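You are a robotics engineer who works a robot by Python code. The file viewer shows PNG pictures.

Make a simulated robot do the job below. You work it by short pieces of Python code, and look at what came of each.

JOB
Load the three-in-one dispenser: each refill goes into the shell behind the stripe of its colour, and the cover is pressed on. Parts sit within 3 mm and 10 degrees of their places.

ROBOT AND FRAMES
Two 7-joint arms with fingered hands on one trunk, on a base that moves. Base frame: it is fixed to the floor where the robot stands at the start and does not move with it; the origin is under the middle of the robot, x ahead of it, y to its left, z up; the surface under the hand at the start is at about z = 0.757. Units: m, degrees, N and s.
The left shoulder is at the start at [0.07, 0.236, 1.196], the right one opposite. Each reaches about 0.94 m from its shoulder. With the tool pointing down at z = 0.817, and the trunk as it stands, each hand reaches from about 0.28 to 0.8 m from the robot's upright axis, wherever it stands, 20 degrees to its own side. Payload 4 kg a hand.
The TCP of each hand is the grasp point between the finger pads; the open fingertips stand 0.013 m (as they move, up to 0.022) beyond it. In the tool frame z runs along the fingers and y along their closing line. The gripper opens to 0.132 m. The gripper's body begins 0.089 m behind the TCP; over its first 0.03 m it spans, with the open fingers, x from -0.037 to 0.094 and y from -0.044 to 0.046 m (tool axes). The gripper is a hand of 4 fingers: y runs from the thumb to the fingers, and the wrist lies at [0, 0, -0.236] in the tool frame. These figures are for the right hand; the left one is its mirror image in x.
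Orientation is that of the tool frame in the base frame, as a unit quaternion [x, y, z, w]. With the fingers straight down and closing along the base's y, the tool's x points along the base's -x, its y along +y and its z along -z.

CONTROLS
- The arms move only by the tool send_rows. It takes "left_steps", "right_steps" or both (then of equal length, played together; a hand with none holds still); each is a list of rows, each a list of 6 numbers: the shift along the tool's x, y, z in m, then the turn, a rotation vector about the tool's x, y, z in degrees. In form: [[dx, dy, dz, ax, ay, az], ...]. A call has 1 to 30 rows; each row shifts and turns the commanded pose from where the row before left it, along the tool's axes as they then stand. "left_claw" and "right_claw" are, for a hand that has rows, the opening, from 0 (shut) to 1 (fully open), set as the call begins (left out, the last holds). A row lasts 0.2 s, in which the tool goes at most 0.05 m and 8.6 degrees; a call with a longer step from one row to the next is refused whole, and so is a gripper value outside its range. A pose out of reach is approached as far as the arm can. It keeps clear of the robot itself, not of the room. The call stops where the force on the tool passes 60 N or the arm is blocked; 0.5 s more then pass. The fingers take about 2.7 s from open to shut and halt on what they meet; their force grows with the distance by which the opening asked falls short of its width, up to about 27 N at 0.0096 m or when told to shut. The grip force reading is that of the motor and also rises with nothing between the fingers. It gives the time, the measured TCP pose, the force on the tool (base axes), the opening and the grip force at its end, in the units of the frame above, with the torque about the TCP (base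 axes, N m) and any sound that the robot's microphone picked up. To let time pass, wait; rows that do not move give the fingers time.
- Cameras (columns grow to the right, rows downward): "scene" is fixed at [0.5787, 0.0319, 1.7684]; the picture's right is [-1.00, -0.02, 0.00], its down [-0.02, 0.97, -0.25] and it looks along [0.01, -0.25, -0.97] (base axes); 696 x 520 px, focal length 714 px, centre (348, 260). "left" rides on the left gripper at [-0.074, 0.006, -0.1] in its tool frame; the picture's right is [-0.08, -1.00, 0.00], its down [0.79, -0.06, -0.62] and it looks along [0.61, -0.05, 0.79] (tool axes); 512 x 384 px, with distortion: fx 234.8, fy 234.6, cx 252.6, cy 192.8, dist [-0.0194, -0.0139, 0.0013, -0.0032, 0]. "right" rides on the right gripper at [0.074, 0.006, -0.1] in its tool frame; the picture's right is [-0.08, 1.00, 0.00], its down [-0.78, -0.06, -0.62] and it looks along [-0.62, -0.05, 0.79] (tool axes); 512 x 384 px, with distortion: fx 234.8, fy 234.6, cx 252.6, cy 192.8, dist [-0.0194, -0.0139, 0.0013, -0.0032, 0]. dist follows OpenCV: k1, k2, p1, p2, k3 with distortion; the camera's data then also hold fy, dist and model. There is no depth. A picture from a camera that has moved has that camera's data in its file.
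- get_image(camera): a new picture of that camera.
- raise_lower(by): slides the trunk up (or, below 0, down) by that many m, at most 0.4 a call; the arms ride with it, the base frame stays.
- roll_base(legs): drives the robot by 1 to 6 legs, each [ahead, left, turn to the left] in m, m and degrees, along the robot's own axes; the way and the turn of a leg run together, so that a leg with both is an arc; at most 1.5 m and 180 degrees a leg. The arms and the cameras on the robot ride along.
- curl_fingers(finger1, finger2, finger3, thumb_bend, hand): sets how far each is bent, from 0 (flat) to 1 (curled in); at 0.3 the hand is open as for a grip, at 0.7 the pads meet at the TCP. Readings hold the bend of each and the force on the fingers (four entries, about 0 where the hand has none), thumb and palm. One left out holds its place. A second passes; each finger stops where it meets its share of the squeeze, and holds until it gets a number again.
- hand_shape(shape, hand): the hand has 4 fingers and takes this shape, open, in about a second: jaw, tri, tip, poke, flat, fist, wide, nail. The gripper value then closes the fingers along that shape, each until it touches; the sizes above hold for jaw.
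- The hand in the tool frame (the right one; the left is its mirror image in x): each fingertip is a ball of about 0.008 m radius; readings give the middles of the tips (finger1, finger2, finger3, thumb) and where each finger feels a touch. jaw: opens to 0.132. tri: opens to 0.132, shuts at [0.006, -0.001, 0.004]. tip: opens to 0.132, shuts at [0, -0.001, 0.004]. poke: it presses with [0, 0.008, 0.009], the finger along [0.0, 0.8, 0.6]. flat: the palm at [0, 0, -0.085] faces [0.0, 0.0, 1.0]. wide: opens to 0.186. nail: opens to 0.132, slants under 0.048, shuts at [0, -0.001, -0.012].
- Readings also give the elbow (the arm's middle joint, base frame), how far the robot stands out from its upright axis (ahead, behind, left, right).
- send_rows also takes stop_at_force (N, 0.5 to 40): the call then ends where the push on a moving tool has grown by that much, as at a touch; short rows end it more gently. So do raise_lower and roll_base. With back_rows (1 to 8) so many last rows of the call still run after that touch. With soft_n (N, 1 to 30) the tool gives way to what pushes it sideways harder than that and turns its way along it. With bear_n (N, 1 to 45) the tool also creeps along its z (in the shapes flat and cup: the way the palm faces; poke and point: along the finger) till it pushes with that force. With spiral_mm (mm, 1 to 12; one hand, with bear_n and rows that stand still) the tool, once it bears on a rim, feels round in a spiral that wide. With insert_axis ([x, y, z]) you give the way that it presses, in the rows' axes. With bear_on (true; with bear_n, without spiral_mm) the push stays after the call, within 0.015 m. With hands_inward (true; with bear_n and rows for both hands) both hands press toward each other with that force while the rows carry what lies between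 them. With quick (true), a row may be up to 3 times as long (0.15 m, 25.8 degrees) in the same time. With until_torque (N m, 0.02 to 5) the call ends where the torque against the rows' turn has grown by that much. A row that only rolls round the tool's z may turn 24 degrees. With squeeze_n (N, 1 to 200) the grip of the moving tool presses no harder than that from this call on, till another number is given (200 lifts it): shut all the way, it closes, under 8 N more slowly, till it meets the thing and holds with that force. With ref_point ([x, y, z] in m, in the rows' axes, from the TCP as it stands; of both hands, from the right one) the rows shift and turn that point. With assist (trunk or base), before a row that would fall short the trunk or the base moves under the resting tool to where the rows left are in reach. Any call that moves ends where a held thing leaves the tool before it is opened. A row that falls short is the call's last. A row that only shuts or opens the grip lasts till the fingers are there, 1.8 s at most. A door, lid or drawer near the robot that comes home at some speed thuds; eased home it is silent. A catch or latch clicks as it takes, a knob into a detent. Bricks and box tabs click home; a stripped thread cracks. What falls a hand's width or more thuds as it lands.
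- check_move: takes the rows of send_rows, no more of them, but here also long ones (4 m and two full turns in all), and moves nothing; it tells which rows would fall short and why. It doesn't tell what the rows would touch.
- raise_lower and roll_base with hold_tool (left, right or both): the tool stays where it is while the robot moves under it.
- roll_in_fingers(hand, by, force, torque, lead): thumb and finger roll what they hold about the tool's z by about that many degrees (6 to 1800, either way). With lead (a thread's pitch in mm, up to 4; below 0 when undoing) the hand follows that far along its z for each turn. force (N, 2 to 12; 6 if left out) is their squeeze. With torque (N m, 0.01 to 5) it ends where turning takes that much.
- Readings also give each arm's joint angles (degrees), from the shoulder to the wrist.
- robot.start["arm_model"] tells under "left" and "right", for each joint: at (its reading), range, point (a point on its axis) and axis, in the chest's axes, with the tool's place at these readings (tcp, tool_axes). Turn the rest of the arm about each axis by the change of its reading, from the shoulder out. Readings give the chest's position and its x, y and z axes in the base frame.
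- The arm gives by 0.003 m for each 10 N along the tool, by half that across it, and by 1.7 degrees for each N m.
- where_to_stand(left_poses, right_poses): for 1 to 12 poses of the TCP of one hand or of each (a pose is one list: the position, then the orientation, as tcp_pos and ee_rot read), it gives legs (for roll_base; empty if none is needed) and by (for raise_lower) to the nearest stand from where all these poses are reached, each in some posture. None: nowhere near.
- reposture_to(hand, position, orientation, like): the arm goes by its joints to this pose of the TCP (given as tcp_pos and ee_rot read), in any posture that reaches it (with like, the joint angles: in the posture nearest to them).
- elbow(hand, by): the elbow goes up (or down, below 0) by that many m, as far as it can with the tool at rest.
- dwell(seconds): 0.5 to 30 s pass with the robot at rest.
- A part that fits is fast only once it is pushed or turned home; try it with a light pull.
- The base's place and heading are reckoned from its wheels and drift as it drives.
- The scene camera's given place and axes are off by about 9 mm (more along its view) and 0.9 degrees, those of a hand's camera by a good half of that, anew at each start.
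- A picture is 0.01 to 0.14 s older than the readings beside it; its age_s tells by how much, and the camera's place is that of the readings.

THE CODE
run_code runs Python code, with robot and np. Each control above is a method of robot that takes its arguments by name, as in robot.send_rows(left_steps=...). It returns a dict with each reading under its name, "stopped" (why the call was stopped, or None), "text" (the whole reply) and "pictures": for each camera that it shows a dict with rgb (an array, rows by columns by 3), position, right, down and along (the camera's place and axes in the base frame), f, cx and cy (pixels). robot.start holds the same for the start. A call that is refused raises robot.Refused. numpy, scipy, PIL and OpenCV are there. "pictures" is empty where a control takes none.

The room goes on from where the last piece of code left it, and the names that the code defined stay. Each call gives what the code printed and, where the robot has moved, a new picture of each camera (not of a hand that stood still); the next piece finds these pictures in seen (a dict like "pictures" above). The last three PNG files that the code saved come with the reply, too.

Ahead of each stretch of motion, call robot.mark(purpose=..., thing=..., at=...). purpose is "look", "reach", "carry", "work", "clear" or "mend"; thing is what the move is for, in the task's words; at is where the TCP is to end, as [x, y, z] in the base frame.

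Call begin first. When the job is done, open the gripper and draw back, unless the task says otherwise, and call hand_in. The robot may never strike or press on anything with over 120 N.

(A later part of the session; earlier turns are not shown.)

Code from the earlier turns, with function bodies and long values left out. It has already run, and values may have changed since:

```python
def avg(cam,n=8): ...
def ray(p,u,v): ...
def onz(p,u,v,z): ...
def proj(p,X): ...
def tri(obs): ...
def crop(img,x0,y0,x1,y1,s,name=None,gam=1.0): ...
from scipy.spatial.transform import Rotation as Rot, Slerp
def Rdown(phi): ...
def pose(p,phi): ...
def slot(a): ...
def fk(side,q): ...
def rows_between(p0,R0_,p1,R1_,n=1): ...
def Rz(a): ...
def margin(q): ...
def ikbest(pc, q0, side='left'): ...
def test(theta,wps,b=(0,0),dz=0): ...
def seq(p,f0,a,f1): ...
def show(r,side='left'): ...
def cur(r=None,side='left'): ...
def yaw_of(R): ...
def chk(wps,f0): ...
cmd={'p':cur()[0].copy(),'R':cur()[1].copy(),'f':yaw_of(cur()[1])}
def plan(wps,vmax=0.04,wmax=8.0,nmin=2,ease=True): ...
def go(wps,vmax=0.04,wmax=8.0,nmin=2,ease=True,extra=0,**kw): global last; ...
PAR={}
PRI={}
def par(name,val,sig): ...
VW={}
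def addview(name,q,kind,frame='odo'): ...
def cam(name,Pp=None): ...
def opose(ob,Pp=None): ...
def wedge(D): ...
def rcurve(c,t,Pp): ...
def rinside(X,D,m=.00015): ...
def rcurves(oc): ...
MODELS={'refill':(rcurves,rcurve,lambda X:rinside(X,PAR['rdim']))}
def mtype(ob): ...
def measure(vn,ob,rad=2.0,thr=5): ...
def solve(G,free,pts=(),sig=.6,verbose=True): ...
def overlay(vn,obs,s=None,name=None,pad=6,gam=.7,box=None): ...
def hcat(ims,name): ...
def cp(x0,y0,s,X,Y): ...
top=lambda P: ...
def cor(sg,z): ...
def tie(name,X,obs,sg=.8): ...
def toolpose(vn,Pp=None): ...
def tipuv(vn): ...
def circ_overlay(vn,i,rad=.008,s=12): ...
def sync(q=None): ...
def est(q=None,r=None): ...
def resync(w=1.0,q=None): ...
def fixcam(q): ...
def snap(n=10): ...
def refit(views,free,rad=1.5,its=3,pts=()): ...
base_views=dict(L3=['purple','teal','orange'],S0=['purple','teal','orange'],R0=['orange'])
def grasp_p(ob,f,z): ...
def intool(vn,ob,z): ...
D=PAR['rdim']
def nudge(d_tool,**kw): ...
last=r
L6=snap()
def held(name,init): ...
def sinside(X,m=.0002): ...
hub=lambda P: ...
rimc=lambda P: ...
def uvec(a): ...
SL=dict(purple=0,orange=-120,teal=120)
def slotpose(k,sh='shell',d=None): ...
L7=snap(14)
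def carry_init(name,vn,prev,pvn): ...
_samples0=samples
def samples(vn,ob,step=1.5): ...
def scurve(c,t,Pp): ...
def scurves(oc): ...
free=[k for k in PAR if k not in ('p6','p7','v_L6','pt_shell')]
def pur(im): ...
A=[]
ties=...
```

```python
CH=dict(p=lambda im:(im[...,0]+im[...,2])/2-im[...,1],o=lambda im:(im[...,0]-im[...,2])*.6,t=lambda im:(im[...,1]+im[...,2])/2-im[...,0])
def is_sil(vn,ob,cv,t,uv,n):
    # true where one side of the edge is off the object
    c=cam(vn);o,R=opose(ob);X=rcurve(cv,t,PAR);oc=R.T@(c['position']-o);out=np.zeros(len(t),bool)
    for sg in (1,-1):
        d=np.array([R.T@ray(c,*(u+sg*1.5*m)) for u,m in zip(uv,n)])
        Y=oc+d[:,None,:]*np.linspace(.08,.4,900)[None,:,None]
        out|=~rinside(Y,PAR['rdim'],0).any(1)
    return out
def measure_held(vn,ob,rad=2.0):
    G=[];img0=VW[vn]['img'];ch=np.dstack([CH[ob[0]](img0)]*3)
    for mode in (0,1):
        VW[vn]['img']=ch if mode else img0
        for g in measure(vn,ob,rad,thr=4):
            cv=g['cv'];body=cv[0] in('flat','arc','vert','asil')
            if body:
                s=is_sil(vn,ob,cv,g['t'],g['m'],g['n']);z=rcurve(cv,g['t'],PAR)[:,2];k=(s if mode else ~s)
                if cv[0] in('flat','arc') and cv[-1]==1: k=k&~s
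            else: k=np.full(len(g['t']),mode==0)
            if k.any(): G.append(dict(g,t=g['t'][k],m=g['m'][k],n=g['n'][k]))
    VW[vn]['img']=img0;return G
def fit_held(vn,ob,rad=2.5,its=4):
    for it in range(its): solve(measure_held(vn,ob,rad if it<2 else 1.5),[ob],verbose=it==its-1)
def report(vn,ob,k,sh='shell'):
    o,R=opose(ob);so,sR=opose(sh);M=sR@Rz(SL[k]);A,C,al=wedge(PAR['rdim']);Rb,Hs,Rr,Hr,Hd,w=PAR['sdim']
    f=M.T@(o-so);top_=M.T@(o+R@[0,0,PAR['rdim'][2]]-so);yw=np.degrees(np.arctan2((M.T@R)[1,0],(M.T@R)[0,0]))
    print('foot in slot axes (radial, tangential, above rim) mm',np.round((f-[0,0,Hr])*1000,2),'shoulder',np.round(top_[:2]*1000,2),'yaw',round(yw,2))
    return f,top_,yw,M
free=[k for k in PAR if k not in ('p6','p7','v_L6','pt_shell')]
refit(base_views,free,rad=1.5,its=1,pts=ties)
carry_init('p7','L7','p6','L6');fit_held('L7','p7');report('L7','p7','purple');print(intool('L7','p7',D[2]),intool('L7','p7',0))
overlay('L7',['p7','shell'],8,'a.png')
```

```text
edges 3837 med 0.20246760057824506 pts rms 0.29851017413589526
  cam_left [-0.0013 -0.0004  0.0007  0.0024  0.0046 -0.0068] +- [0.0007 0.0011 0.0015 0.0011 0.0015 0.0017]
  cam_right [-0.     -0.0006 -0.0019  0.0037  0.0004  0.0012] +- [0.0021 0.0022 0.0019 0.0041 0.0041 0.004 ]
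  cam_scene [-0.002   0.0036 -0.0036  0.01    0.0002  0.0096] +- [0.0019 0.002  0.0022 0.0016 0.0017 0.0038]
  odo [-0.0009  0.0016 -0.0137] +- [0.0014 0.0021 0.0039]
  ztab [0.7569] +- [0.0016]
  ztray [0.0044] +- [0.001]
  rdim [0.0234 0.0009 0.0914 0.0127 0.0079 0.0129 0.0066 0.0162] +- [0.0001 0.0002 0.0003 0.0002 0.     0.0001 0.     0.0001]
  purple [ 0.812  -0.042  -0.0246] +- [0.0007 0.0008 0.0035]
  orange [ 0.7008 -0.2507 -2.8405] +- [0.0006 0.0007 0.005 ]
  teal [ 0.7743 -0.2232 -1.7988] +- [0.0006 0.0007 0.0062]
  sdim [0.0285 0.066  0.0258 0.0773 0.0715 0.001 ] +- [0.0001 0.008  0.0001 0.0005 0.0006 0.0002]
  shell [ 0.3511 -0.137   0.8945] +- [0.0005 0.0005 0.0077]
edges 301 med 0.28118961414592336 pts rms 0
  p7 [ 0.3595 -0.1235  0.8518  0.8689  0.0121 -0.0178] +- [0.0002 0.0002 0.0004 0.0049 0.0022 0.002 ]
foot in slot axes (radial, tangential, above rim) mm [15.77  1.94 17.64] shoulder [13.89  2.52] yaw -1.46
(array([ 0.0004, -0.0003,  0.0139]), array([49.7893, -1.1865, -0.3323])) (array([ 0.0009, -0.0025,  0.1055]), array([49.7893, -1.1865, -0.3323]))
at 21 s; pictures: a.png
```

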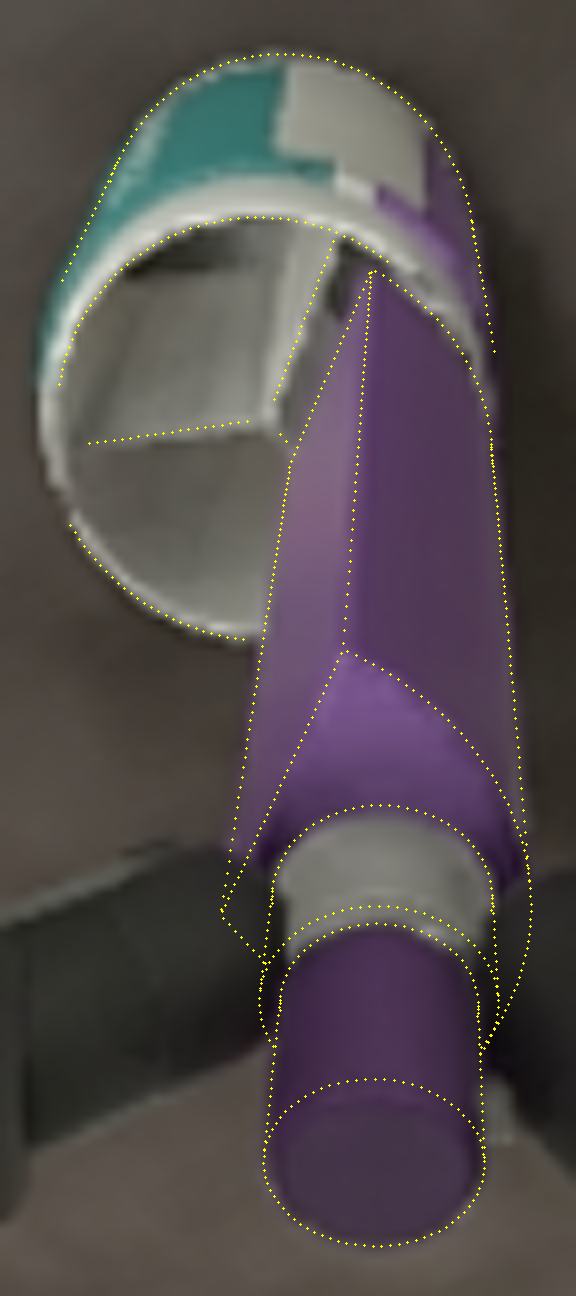

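```python
def lockz(ob,s=.0003): PRI[ob][1][2]=s
PAR['v_L6'][:]=0
refit(dict(L6=['teal','orange']),['v_L6'],rad=1.5,its=2)
held('p6','purple');lockz('p6');fit_held('L6','p6');print(intool('L6','p6',D[2]))
carry_init('p7','L7','p6','L6');lockz('p7');fit_held('L7','p7');report('L7','p7','purple');print(intool('L7','p7',D[2]))
def moves(poses,**kw):
    """poses: list of (p,R,n rows) in terms of the commanded pose"""
    global last
    rows=[];pp,Rp=cmd['p'],cmd['R']
    for p,R,n in poses: rows+=rows_between(pp,Rp,p,R,n);pp,Rp=np.array(p),R
    rows+=[[0]*6]*kw.pop('extra',0)
    c=robot.check_move(left_steps=rows)['text']
    if not c.startswith('every'): print('CHECK',c);return None
    r=robot.send_rows(left_steps=rows,**kw);last=r;show(r)
    if r['stopped'] is None: cmd.update(p=pp.copy(),R=Rp)
    else: p,R=est();cmd.update(p=p,R=R)
    f=yaw_of(cmd['R']);cmd['f']=f+360*np.round((cmd['f']-f)/360)
    return r
def target(vn,ob,k,foot,sh='shell',upright=1.0):
    """commanded tool pose that puts the held refill's foot at 'foot' (slot axes, z above rim), upright"""
    o,R=opose(ob);so,sR=opose(sh);M=sR@Rz(SL[k]);pt,Rt=toolpose(vn)
    rv=Rot.from_matrix(M@R.T).as_rotvec();rv[:2]*=upright;dR=Rot.from_rotvec(rv).as_matrix()
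    goal=so+M@(np.array(foot)+[0,0,PAR['sdim'][3]]);p_new=goal+dR@(pt-o)
    c0=VW[vn]['q']['cmd'];return c0['p']+(p_new-pt),dR@c0['R']
p,R=target('L7','p7','purple',[.0122,0,.003]);print(p-cmd['p'],Rot.from_matrix(R@cmd['R'].T).as_rotvec(degrees=True))
r=moves([(p,R,3)])
L8=snap(14);addview('L8',L8,'left');VW['L8']['occ']=['p8']
carry_init('p8','L8','p7','L7');lockz('p8')
refit(dict(L8=['shell']),['v_L8'],rad=2,its=3);carry_init('p8','L8','p7','L7');lockz('p8');report('L8','p8','purple');fit_held('L8','p8');report('L8','p8','purple');print(PAR['v_L8'])
hcat([overlay('L8',['p8','shell'],12,box=(208,60,283,150)),crop(L8['f32'],208,60,283,150,12,None,.7)],'a.png')
```

```text
edges 583 med 0.28290506233677787 pts rms 0
edges 290 med 0.11720633655223692 pts rms 0
  p6 [ 0.8122 -0.0423  0.7611 -0.0381 -0.002   0.0047] +- [0.0001 0.0003 0.0002 0.004  0.0033 0.0011]
(array([ 0.0005, -0.0004,  0.0141]), array([-2.1852,  0.2622, -0.1251]))
edges 301 med 0.2883415090472993 pts rms 0
  p7 [ 0.3595 -0.1235  0.8517  0.8689  0.0123 -0.0175] +- [0.0002 0.0002 0.0002 0.0049 0.002  0.0018]
foot in slot axes (radial, tangential, above rim) mm [15.76  1.92 17.54] shoulder [13.88  2.47] yaw -1.46
(array([ 0.0005, -0.0003,  0.014 ]), array([49.7856, -1.1853, -0.3124]))
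[ 0.0011 -0.0027 -0.0145] [-0.7162  0.9948  1.4678]
t 22.4 stopped None | p [0.359, -0.1293, 0.9447] q [0.905, -0.426, -0.007, 0.009] F [0.2, -0.2, -0.2] T [-0.02, -0.01, -0.01] w 0.0111 gf 11.6
  ff [0.0, 10.8, 0.0, 0.1, 10.8, 0.1] tips [[-0.0231, 0.0791, 0.0035], [-0.0002, 0.0129, 0.0047], [0.0234, 0.0788, 0.0038], [-0.0002, -0.0144, 0.0033]] j [101.7, 47.2, -119.2, 136.5, -68.4, -9.1, 95.2] base [0.0104, 0.0739, -60.3] chest [0.0116, 0.0716, 1.3203]
   ["left joints allow a turn about the tool's z of: [270.0, -70.0]"]
edges 149 med 0.19682828690733467 pts rms 0
foot in slot axes (radial, tangential, above rim) mm [11.44 -0.98  3.91] shoulder [11.36 -0.99] yaw -0.01
edges 310 med 0.20718891644386123 pts rms 0
  p8 [ 0.3592 -0.1288  0.8381  0.8979  0.001  -0.0013] +- [0.0001 0.0001 0.0002 0.005  0.0016 0.0016]
foot in slot axes (radial, tangential, above rim) mm [11.5  -1.13  3.9 ] shoulder [11.36 -1.09] yaw 0.2
[-0.      0.0001 -0.0003  0.0006  0.0006 -0.    ]
at 22 s; pictures: scene, left, a.png
```

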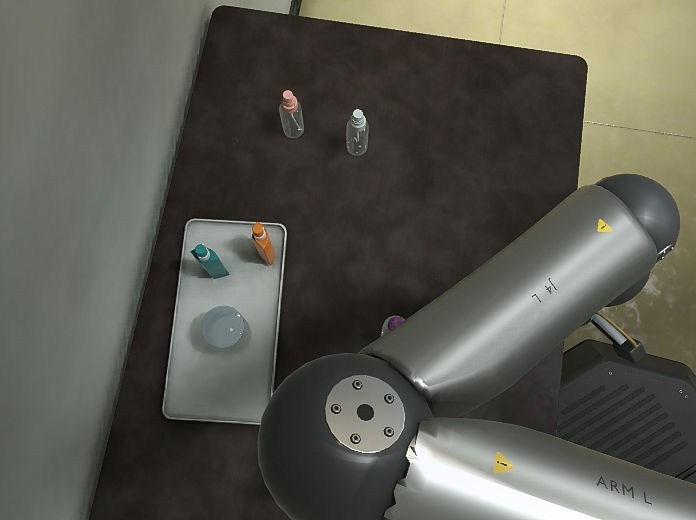

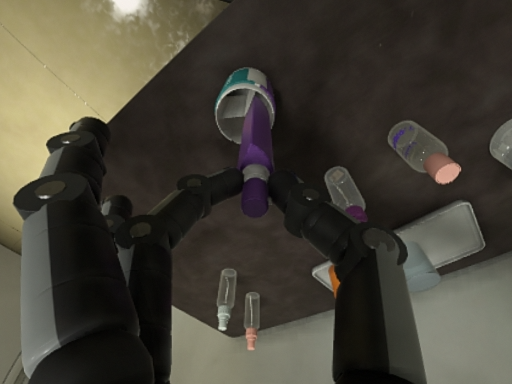

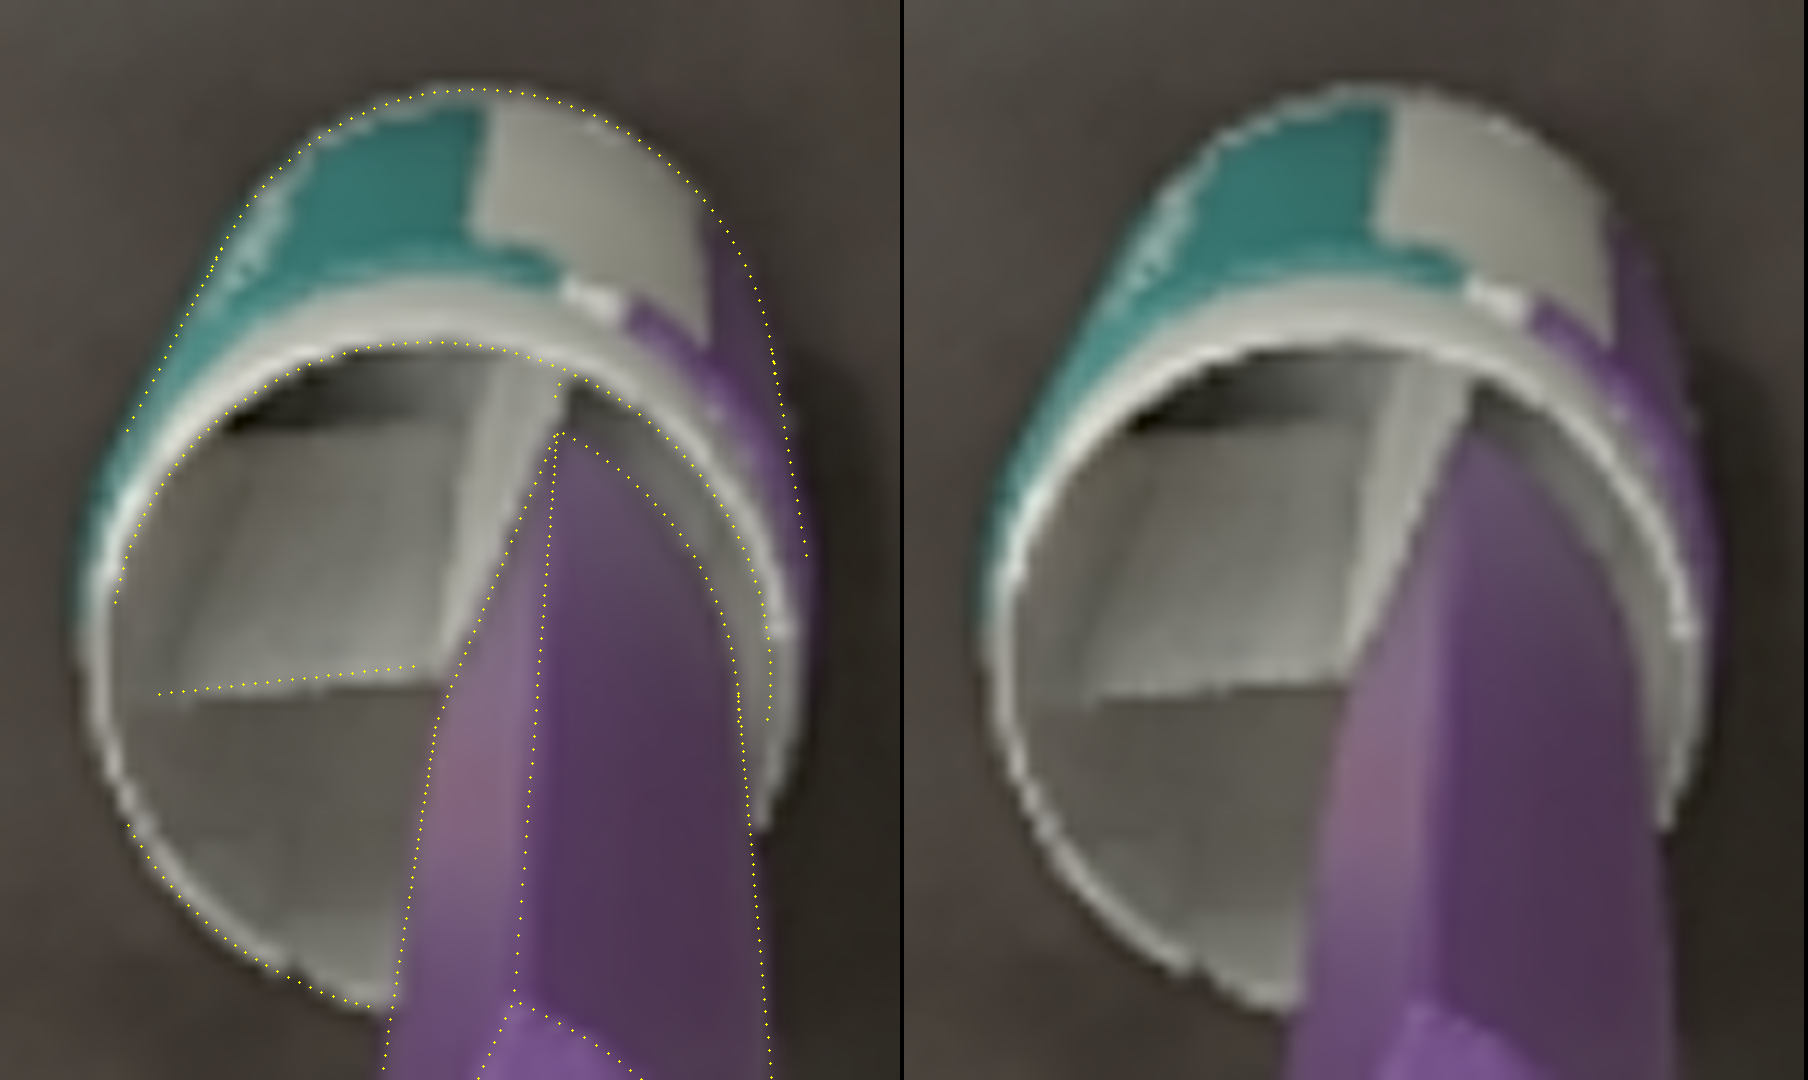

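```python
tg=lambda f:target('L8','p8','purple',f,upright=0)
r=moves([(*tg([.0128,0,-.0015]),2),(*tg([.0139,0,-.004]),1),(*tg([.0139,0,-.009]),2),(*tg([.0135,0,-.022]),3)],stop_at_force=2.5)
def look_held(vn,ob,pvn,pob,k,sh='shell',others=()):
    q=snap(12);addview(vn,q,'left');VW[vn]['occ']=[ob,*others]
    carry_init(ob,vn,pob,pvn);lockz(ob)
    refit({vn:[sh]},['v_'+vn],rad=2,its=3);carry_init(ob,vn,pob,pvn);lockz(ob);print('view corr',PAR['v_'+vn])
    report(vn,ob,k,sh);return q
L9=look_held('L9','p9','L8','p8','purple')
hcat([overlay('L9',['p9','shell'],7,box=(200,60,300,225)),crop(L9['f32'],200,60,300,225,7,None,.7)],'a.png')
```

```text
t 24.5 stopped None | p [0.3608, -0.127, 0.9185] q [0.905, -0.426, -0.007, 0.009] F [0.3, 0.3, -0.9] T [0.01, 0.05, 0.0] w 0.0111 gf 12.1
  ff [0.1, 10.8, 0.0, 0.1, 10.7, 0.0] tips [[-0.0231, 0.0791, 0.0035], [-0.0002, 0.0129, 0.0047], [0.0234, 0.0788, 0.0038], [-0.0002, -0.0144, 0.0033]] j [97.9, 46.9, -120.6, 134.4, -66.5, -13.0, 92.8] base [0.0104, 0.0739, -60.3] chest [0.0116, 0.0715, 1.3202]
   ["left joints allow a turn about the tool's z of: [260.0, -80.0]"]
edges 170 med 0.19485494737286213 pts rms 0
view corr [-0.0007 -0.0002  0.0001 -0.0001  0.0019 -0.0007]
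foot in slot axes (radial, tangential, above rim) mm [ 13.08  -0.92 -21.81] shoulder [13.02 -0.84] yaw 0.19
at 24 s; pictures: scene, left, a.png
```

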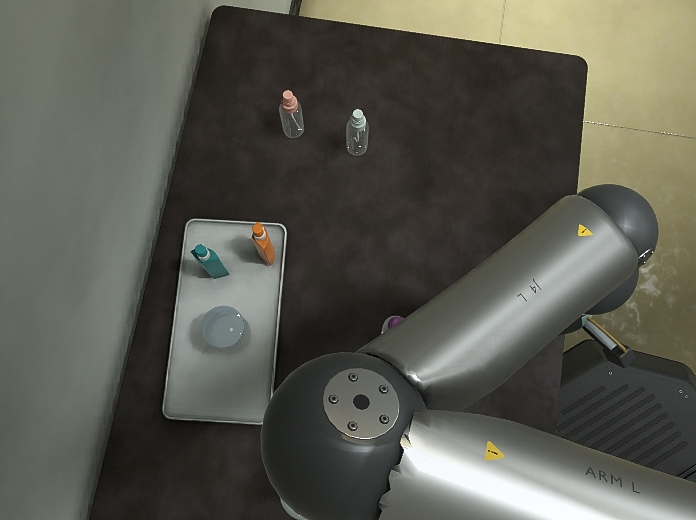

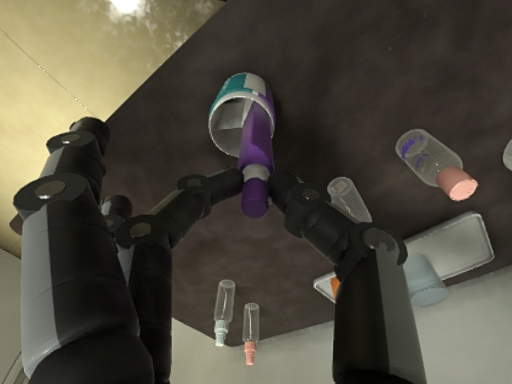

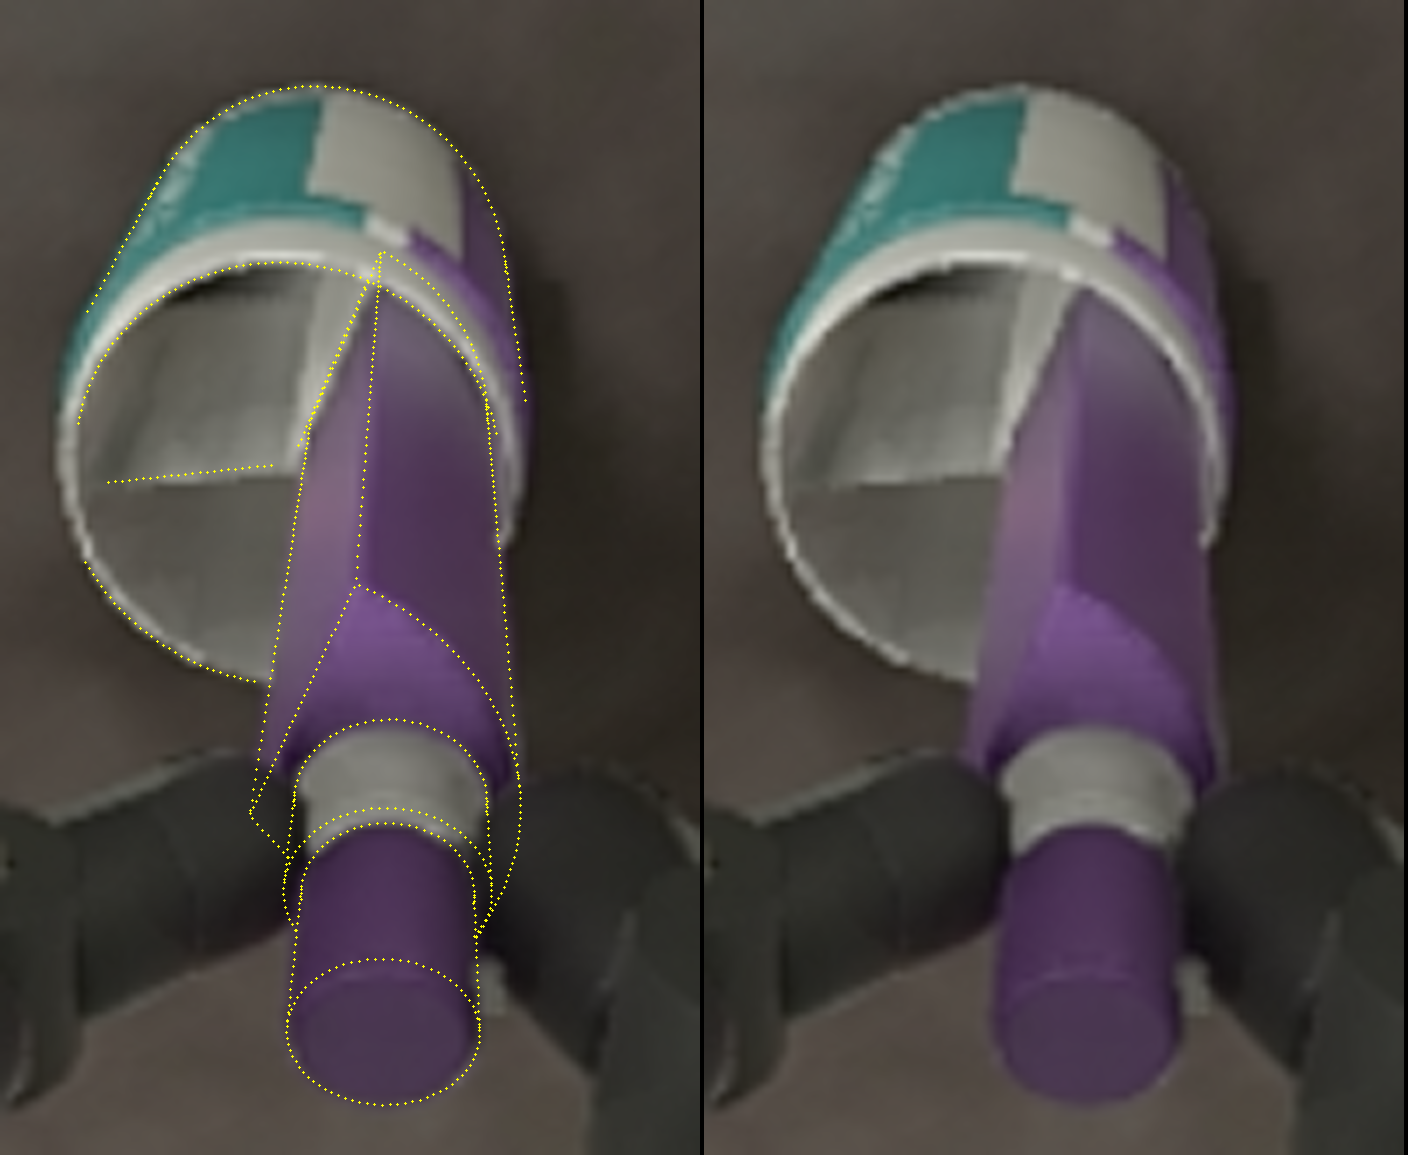

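```python
tg=lambda f:target('L9','p9','purple',f,upright=0)
r=moves([(*tg([.0134,-.0002,-.066]),9),(*tg([.0134,-.0002,-.079]),6)],stop_at_force=4)
L10=look_held('L10','p10','L9','p9','purple')
hcat([overlay('L10',['p10','shell'],7,box=(180,70,300,225)),crop(L10['f32'],180,70,300,225,7,None,.7)],'a.png')
```

```text
t 27.9 stopped stopped in row 15 (left hand): the force on the tool changed by as much as was asked; the commanded pose now lies on the row's line, as far along as the tool got | p [0.3579, -0.1259, 0.8655] q [0.905, -0.426, -0.007, 0.009] F [1.0, -0.2, 2.1] T [-0.02, 0.0, 0.01] w 0.0118 gf 12.5
  ff [0.0, 12.0, 0.1, 0.1, 12.0, 0.0] tips [[-0.0231, 0.0791, 0.0035], [-0.0002, 0.0129, 0.0047], [0.0234, 0.0788, 0.0038], [-0.0002, -0.0144, 0.0033]] j [91.7, 44.6, -124.2, 128.9, -60.9, -18.8, 88.4] base [0.0104, 0.0739, -60.3] chest [0.0121, 0.0716, 1.3191]
   ["left joints allow a turn about the tool's z of: [260.0, -80.0]", "stopped in row 15 (left hand): the force on the tool changed by as much as was asked; the commanded pose now lies on the row's line, as far along as the tool got"]
edges 166 med 0.29665216912228 pts rms 0
view corr [ 0.001  -0.0003 -0.0006  0.0006  0.0015  0.0001]
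foot in slot axes (radial, tangential, above rim) mm [ 13.46   0.13 -75.2 ] shoulder [13.33  0.13] yaw 0.22
at 28 s; pictures: scene, left, a.png
```

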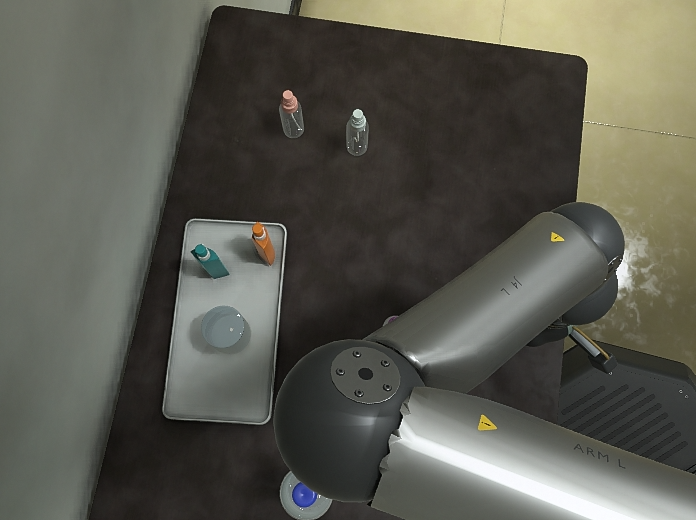

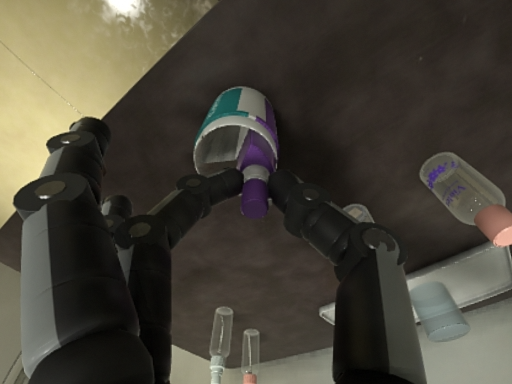

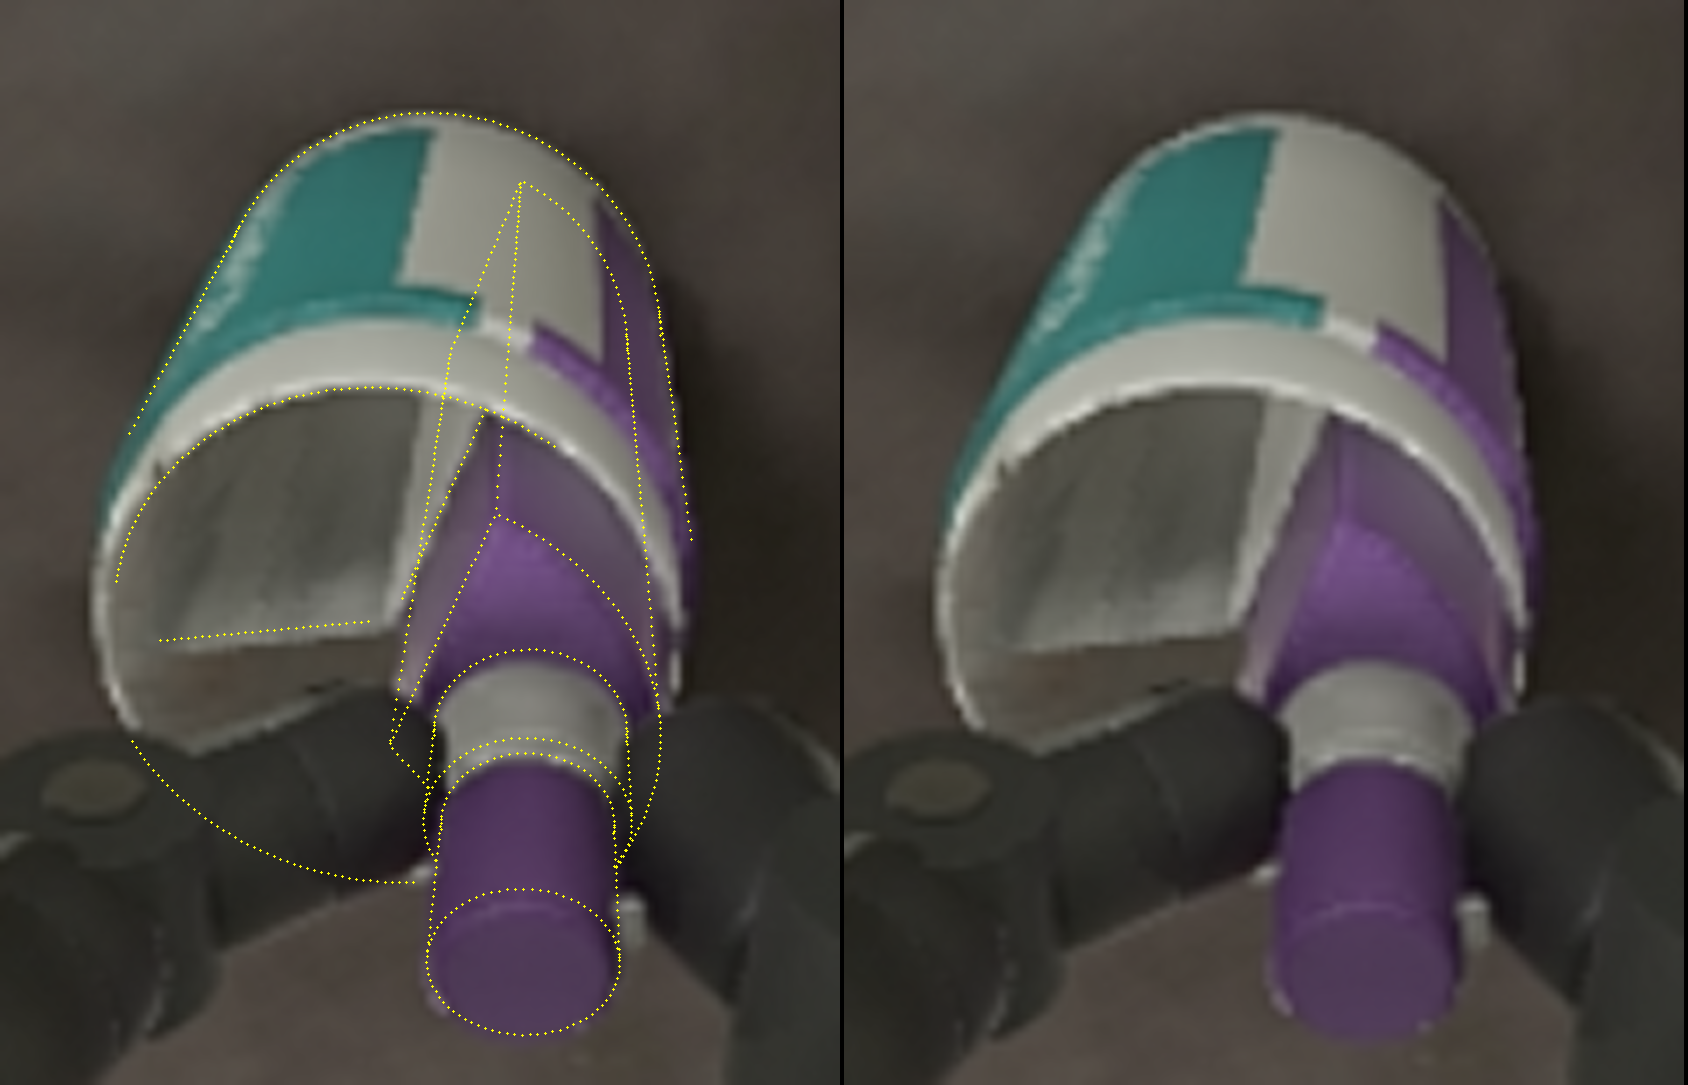

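```python
p0=cmd['p'].copy()
robot.mark(purpose='clear',thing='purple refill',at=[float(x) for x in p0+[0,0,0.04]])
r=robot.send_rows(left_steps=[[0]*6],left_claw=0.28);last=r;show(r)
L11=snap(10);addview('L11',L11,'left')
def grasp_p(ob,f,z):
    o,_=opose(ob);return np.r_[o[:2],z]-Rdown(f)@[0,-0.0004,0]
fo=np.degrees(PAR['orange'][2])+180;pg=grasp_p('orange',fo,0.8668);print(fo,pg)
robot.mark(purpose='reach',thing='orange refill',at=[float(x) for x in pg])
r=go([(p0+[0,0,0.035],cmd['f']),([0.42,-0.15,0.945],112),([0.64,-0.23,0.945],35),(pg+[0,0,0.033],fo)],vmax=0.035)
L12=snap(10);addview('L12',L12,'left')
S2=avg('scene',8);addview('S2',S2,'scene','w')
refit(dict(L12=['orange']),['v_L12'],rad=3,its=3);print(PAR['v_L12'],intool('L12','orange',D[2]))
hcat([overlay('L12',['orange'],pad=25),crop(S2['f32'],475,280,560,365,9,None,.7)],'a.png')
```

```text
t 29.4 stopped None | p [0.358, -0.1258, 0.8655] q [0.905, -0.425, -0.008, 0.011] F [0.7, 0.3, 0.1] T [-0.01, 0.01, -0.01] w 0.0368 gf 0.0
  ff [0.0, 0.0, 0.1, 0.0, 0.0, 0.0] tips [[-0.0227, 0.1008, -0.0112], [0.0002, 0.0266, 0.0048], [0.0235, 0.1014, -0.0109], [0.0, -0.0277, 0.004]] j [91.7, 44.6, -124.2, 128.9, -60.9, -18.9, 88.4] base [0.0104, 0.0739, -60.3] chest [0.0121, 0.0716, 1.3189]
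   ["left joints allow a turn about the tool's z of: [260.0, -80.0]"]
17.249281295058807 [ 0.7007 -0.2503  0.8668]
t 33.8 stopped None | p [0.7017, -0.2528, 0.9001] q [-0.146, 0.989, -0.001, 0.002] F [-0.4, -0.5, 0.0] T [-0.02, 0.02, -0.05] w 0.0372 gf 0.0
  ff [0.0, 0.0, 0.0, 0.0, 0.1, 0.0] tips [[-0.0227, 0.1008, -0.0112], [0.0002, 0.0266, 0.0048], [0.0235, 0.1014, -0.0109], [0.0, -0.0277, 0.004]] j [93.3, 39.8, -123.4, 56.9, -63.9, 18.5, -82.3] base [0.0104, 0.0739, -60.3] chest [0.0117, 0.0718, 1.3194]
   ["left joints allow a turn about the tool's z of: [100.0, -270.0]"]
  rows 19 err mm [ 1.  -2.5  0.3] deg [-0.08 -0.24 -0.45]
edges 297 med 0.3171647085914603 pts rms 0
[ 0.0001  0.0004  0.0007 -0.001  -0.0004  0.0002] (array([0.0003, 0.0016, 0.0474]), array([-162.7507,    0.    ,    0.    ]))
at 34 s; pictures: scene, left, a.png
```

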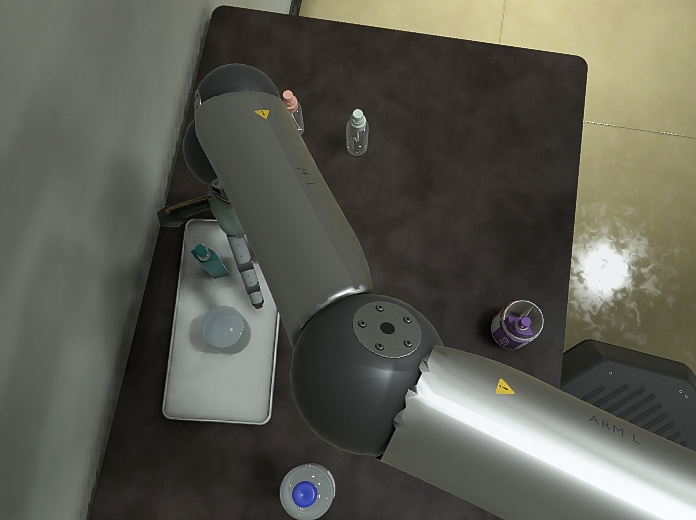

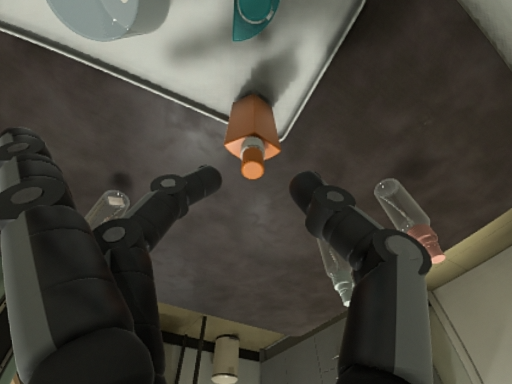

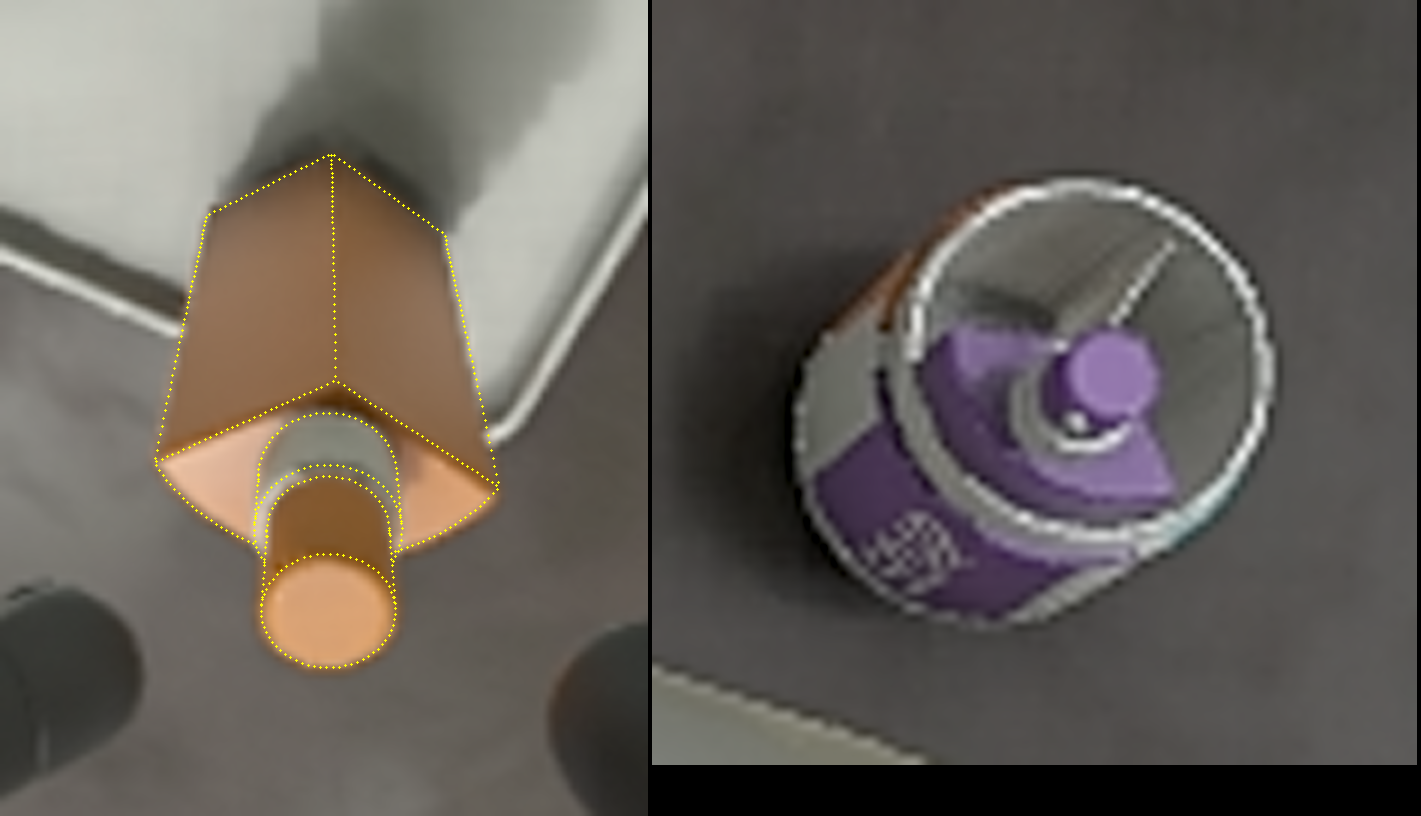

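```python
def descend_on(vn,ob,want=(.0002,-.0003,.0143),claw=0.2):
    p,R=toolpose(vn);x,_=intool(vn,ob,D[2]);d=R@(x-np.array(want))
    c0=VW[vn]['q']['cmd'];cmd['p']=p.copy();cmd['R']=R.copy();f=yaw_of(R);cmd['f']=f+360*np.round((cmd['f']-f)/360)
    return moves([(p+d*.3+[0,0,0],R,1),(p+d*.85,R,2),(p+d,R,1)],left_claw=claw)
D=PAR['rdim']
r=descend_on('L12','orange')
L13=snap(10);addview('L13',L13,'left')
refit(dict(L13=['orange']),['v_L13'],rad=2.5,its=3);print(PAR['v_L13'],intool('L13','orange',D[2]))
overlay('L13',['orange'],name='a.png',pad=25)
```

```text
t 35.1 stopped None | p [0.6996, -0.2498, 0.8668] q [-0.147, 0.989, -0.001, 0.002] F [-0.4, 0.8, 1.4] T [0.06, 0.01, -0.03] w 0.0267 gf 0.1
  ff [0.0, 2.1, 0.0, 0.1, 0.1, 0.0] tips [[-0.0229, 0.102, -0.0114], [-0.0002, 0.0197, 0.0042], [0.0233, 0.1022, -0.0128], [0.0003, -0.022, 0.0034]] j [89.3, 38.8, -123.2, 54.7, -60.8, 18.0, -82.1] base [0.0104, 0.0739, -60.3] chest [0.0114, 0.0718, 1.3195]
   ["left joints allow a turn about the tool's z of: [100.0, -280.0]"]
edges 343 med 0.3842343015531584 pts rms 0
[ 0.0009 -0.      0.0003  0.0025  0.0001  0.001 ] (array([-0.0005, -0.0007,  0.0143]), array([-162.7507,    0.    ,    0.    ]))
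at 35 s; pictures: scene, left, a.png
```

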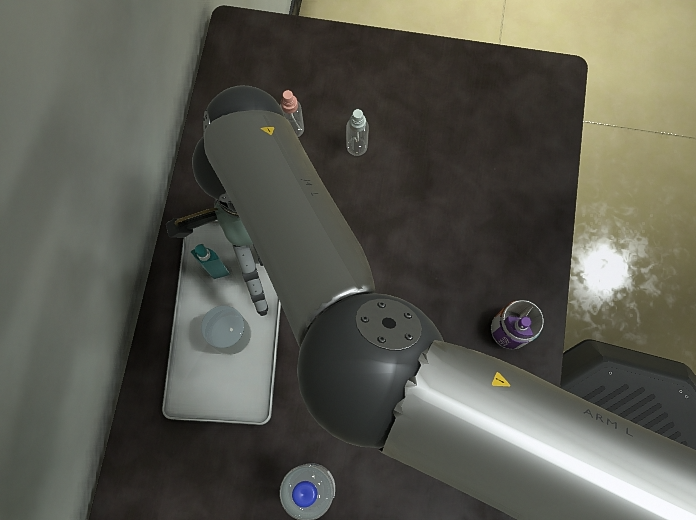

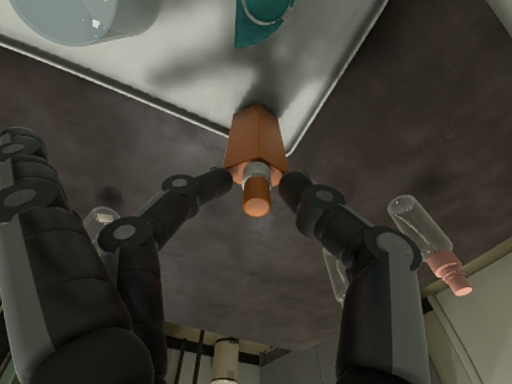

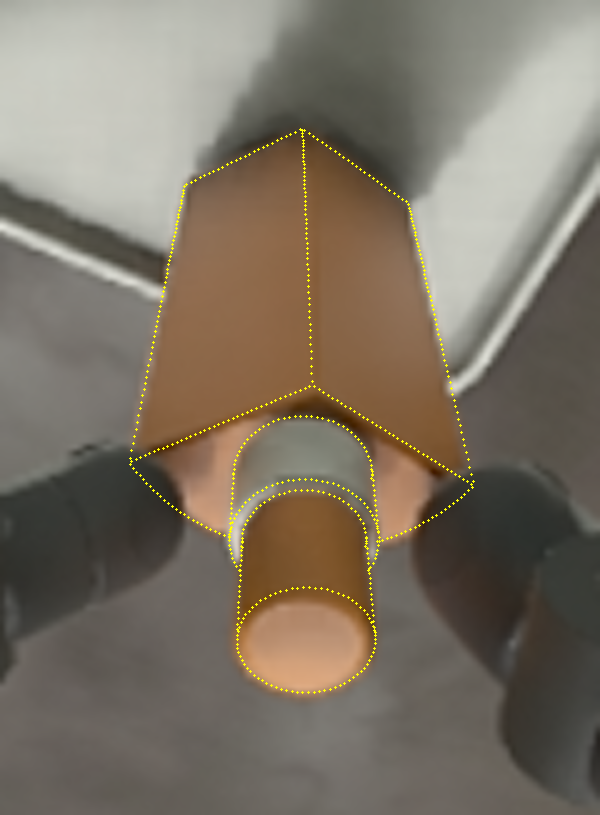

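```python
print(last.get('left_touch'))
held('o13','orange');lockz('o13');fit_held('L13','o13');print(intool('L13','o13',D[2]))
hcat([circ_overlay('L13',1),circ_overlay('L13',3)],'a.png')
```

```text
[None, [-0.0013, 0.0189, 0.0143], None, None]
edges 346 med 0.24677536197848093 pts rms 0
  o13 [ 0.7008 -0.2509  0.7611 -2.8731 -0.0022 -0.0006] +- [0.0001 0.0001 0.0002 0.0056 0.0011 0.0015]
(array([-0.0005, -0.0006,  0.0144]), array([-164.6142,    0.0021,    0.1296]))
at 35 s; pictures: a.png
```

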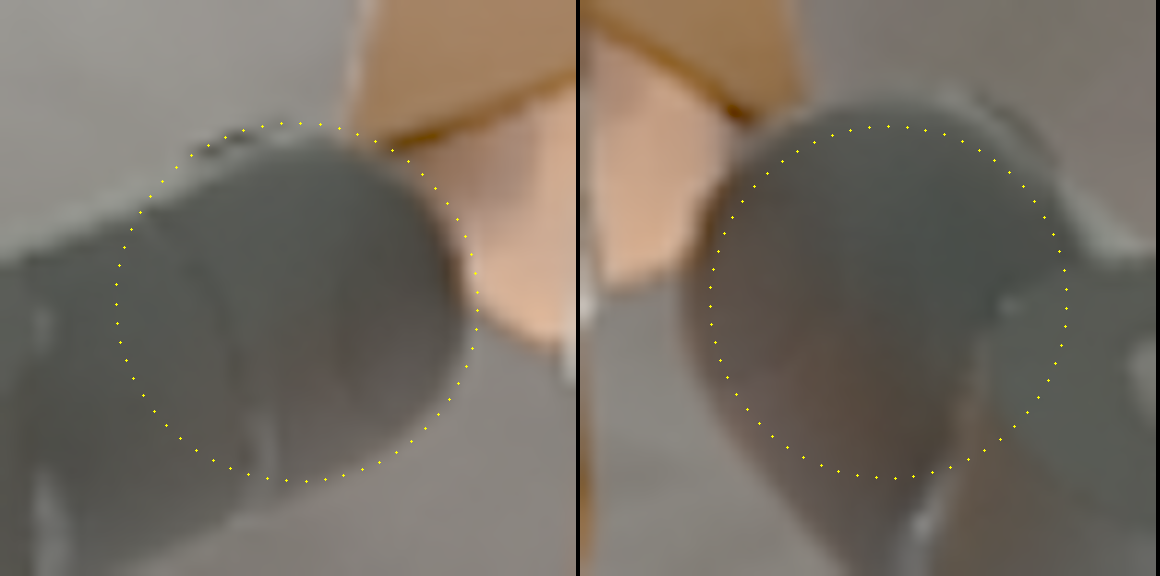

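```python
r=moves([(cmd['p']+cmd['R']@[-0.0005,-0.0002,-0.0013],cmd['R'],1)])
if r['left_finger forces'][1]<0.5 and r['left_finger forces'][4]<0.5:
    r=robot.send_rows(left_steps=[[0]*6],left_claw=0.0,squeeze_n=12);last=r;show(r);print(r['left_touch'])
L14=snap(10);addview('L14',L14,'left')
held('o14','o13');lockz('o14');fit_held('L14','o14');print(intool('L14','o14',D[2]))
overlay('L14',['o14'],name='a.png',pad=25)
```

```text
t 35.8 stopped None | p [0.7009, -0.2499, 0.8676] q [-0.147, 0.989, 0.0, 0.001] F [0.0, -0.3, 2.1] T [0.08, 0.01, -0.01] w 0.0267 gf 0.1
  ff [0.0, 2.1, 0.0, 0.0, 0.0, 0.0] tips [[-0.0233, 0.1028, -0.0124], [0.0008, 0.0209, 0.005], [0.0227, 0.1031, -0.0117], [0.0003, -0.022, 0.0034]] j [89.4, 38.7, -123.3, 54.5, -60.9, 18.2, -82.2] base [0.0104, 0.0739, -60.3] chest [0.0116, 0.0716, 1.3194]
   ["left joints allow a turn about the tool's z of: [100.0, -280.0]"]
edges 340 med 0.23373712080043835 pts rms 0
  o14 [ 0.7001 -0.2512  0.761  -2.8592 -0.0176  0.0019] +- [0.0001 0.0001 0.0002 0.0053 0.0011 0.0016]
(array([-0.0006,  0.0009,  0.0145]), array([-163.8233,   -0.3845,    0.9411]))
at 36 s; pictures: scene, a.png
```

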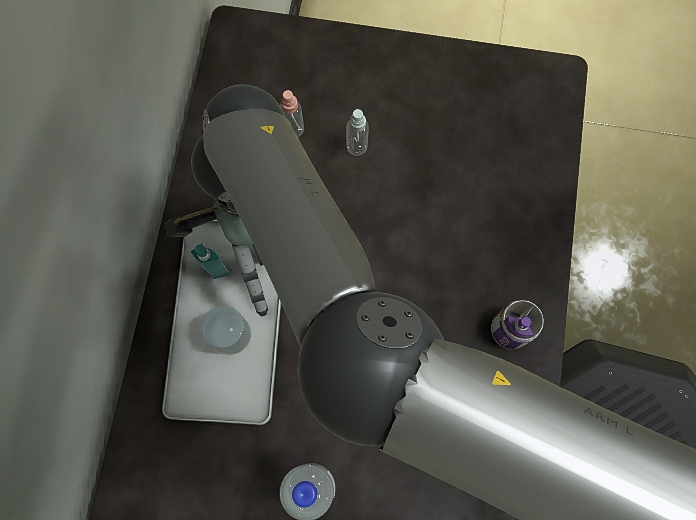

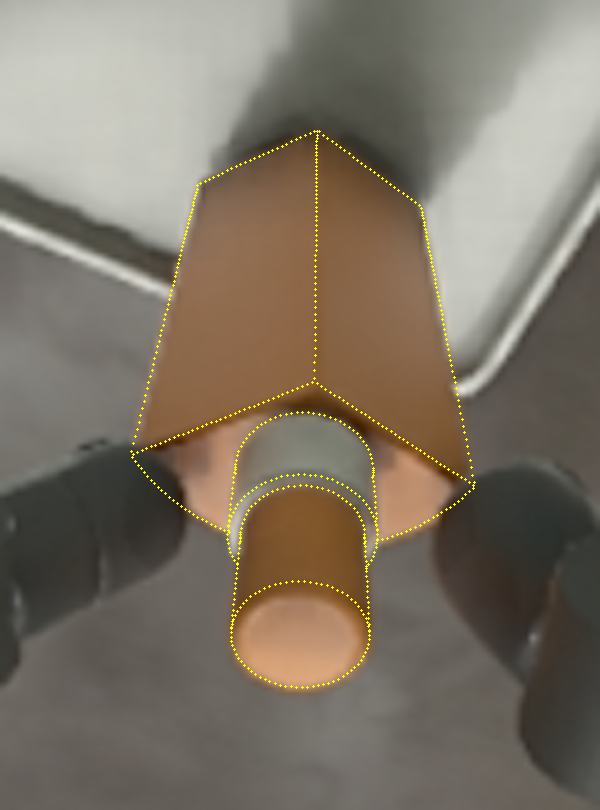

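```python
print(last['left_touch'])
r=moves([(cmd['p']+[0,0,0.009],cmd['R'],2)])
L15=snap(10);addview('L15',L15,'left')
held('o15','o13');lockz('o15');fit_held('L15','o15');print(intool('L15','o15',D[2]+D[5]))
overlay('L15',['o15'],name='a.png',pad=25)
```

```text
[None, [-0.0011, 0.0216, 0.0141], None, None]
t 37.2 stopped None | p [0.6987, -0.2488, 0.8757] q [-0.147, 0.989, -0.001, 0.002] F [0.1, 0.2, -0.1] T [0.0, -0.01, 0.03] w 0.0267 gf 0.0
  ff [0.0, 0.0, 0.1, 0.0, 0.1, 0.0] tips [[-0.0233, 0.1028, -0.0124], [0.0008, 0.0209, 0.005], [0.0227, 0.1031, -0.0117], [0.0003, -0.022, 0.0034]] j [90.5, 39.7, -123.0, 56.4, -61.7, 17.5, -81.9] base [0.0104, 0.0739, -60.3] chest [0.0118, 0.0716, 1.3194]
   ["left joints allow a turn about the tool's z of: [100.0, -270.0]"]
edges 316 med 0.24502228866184622 pts rms 0
  o15 [ 0.6995 -0.2503  0.7609 -2.8589  0.0028  0.0006] +- [0.0001 0.0001 0.0002 0.0062 0.0012 0.0016]
(array([-0.0008, -0.0019,  0.0105]), array([-163.8009,    0.0123,   -0.1663]))
at 37 s; pictures: scene, left, a.png
```

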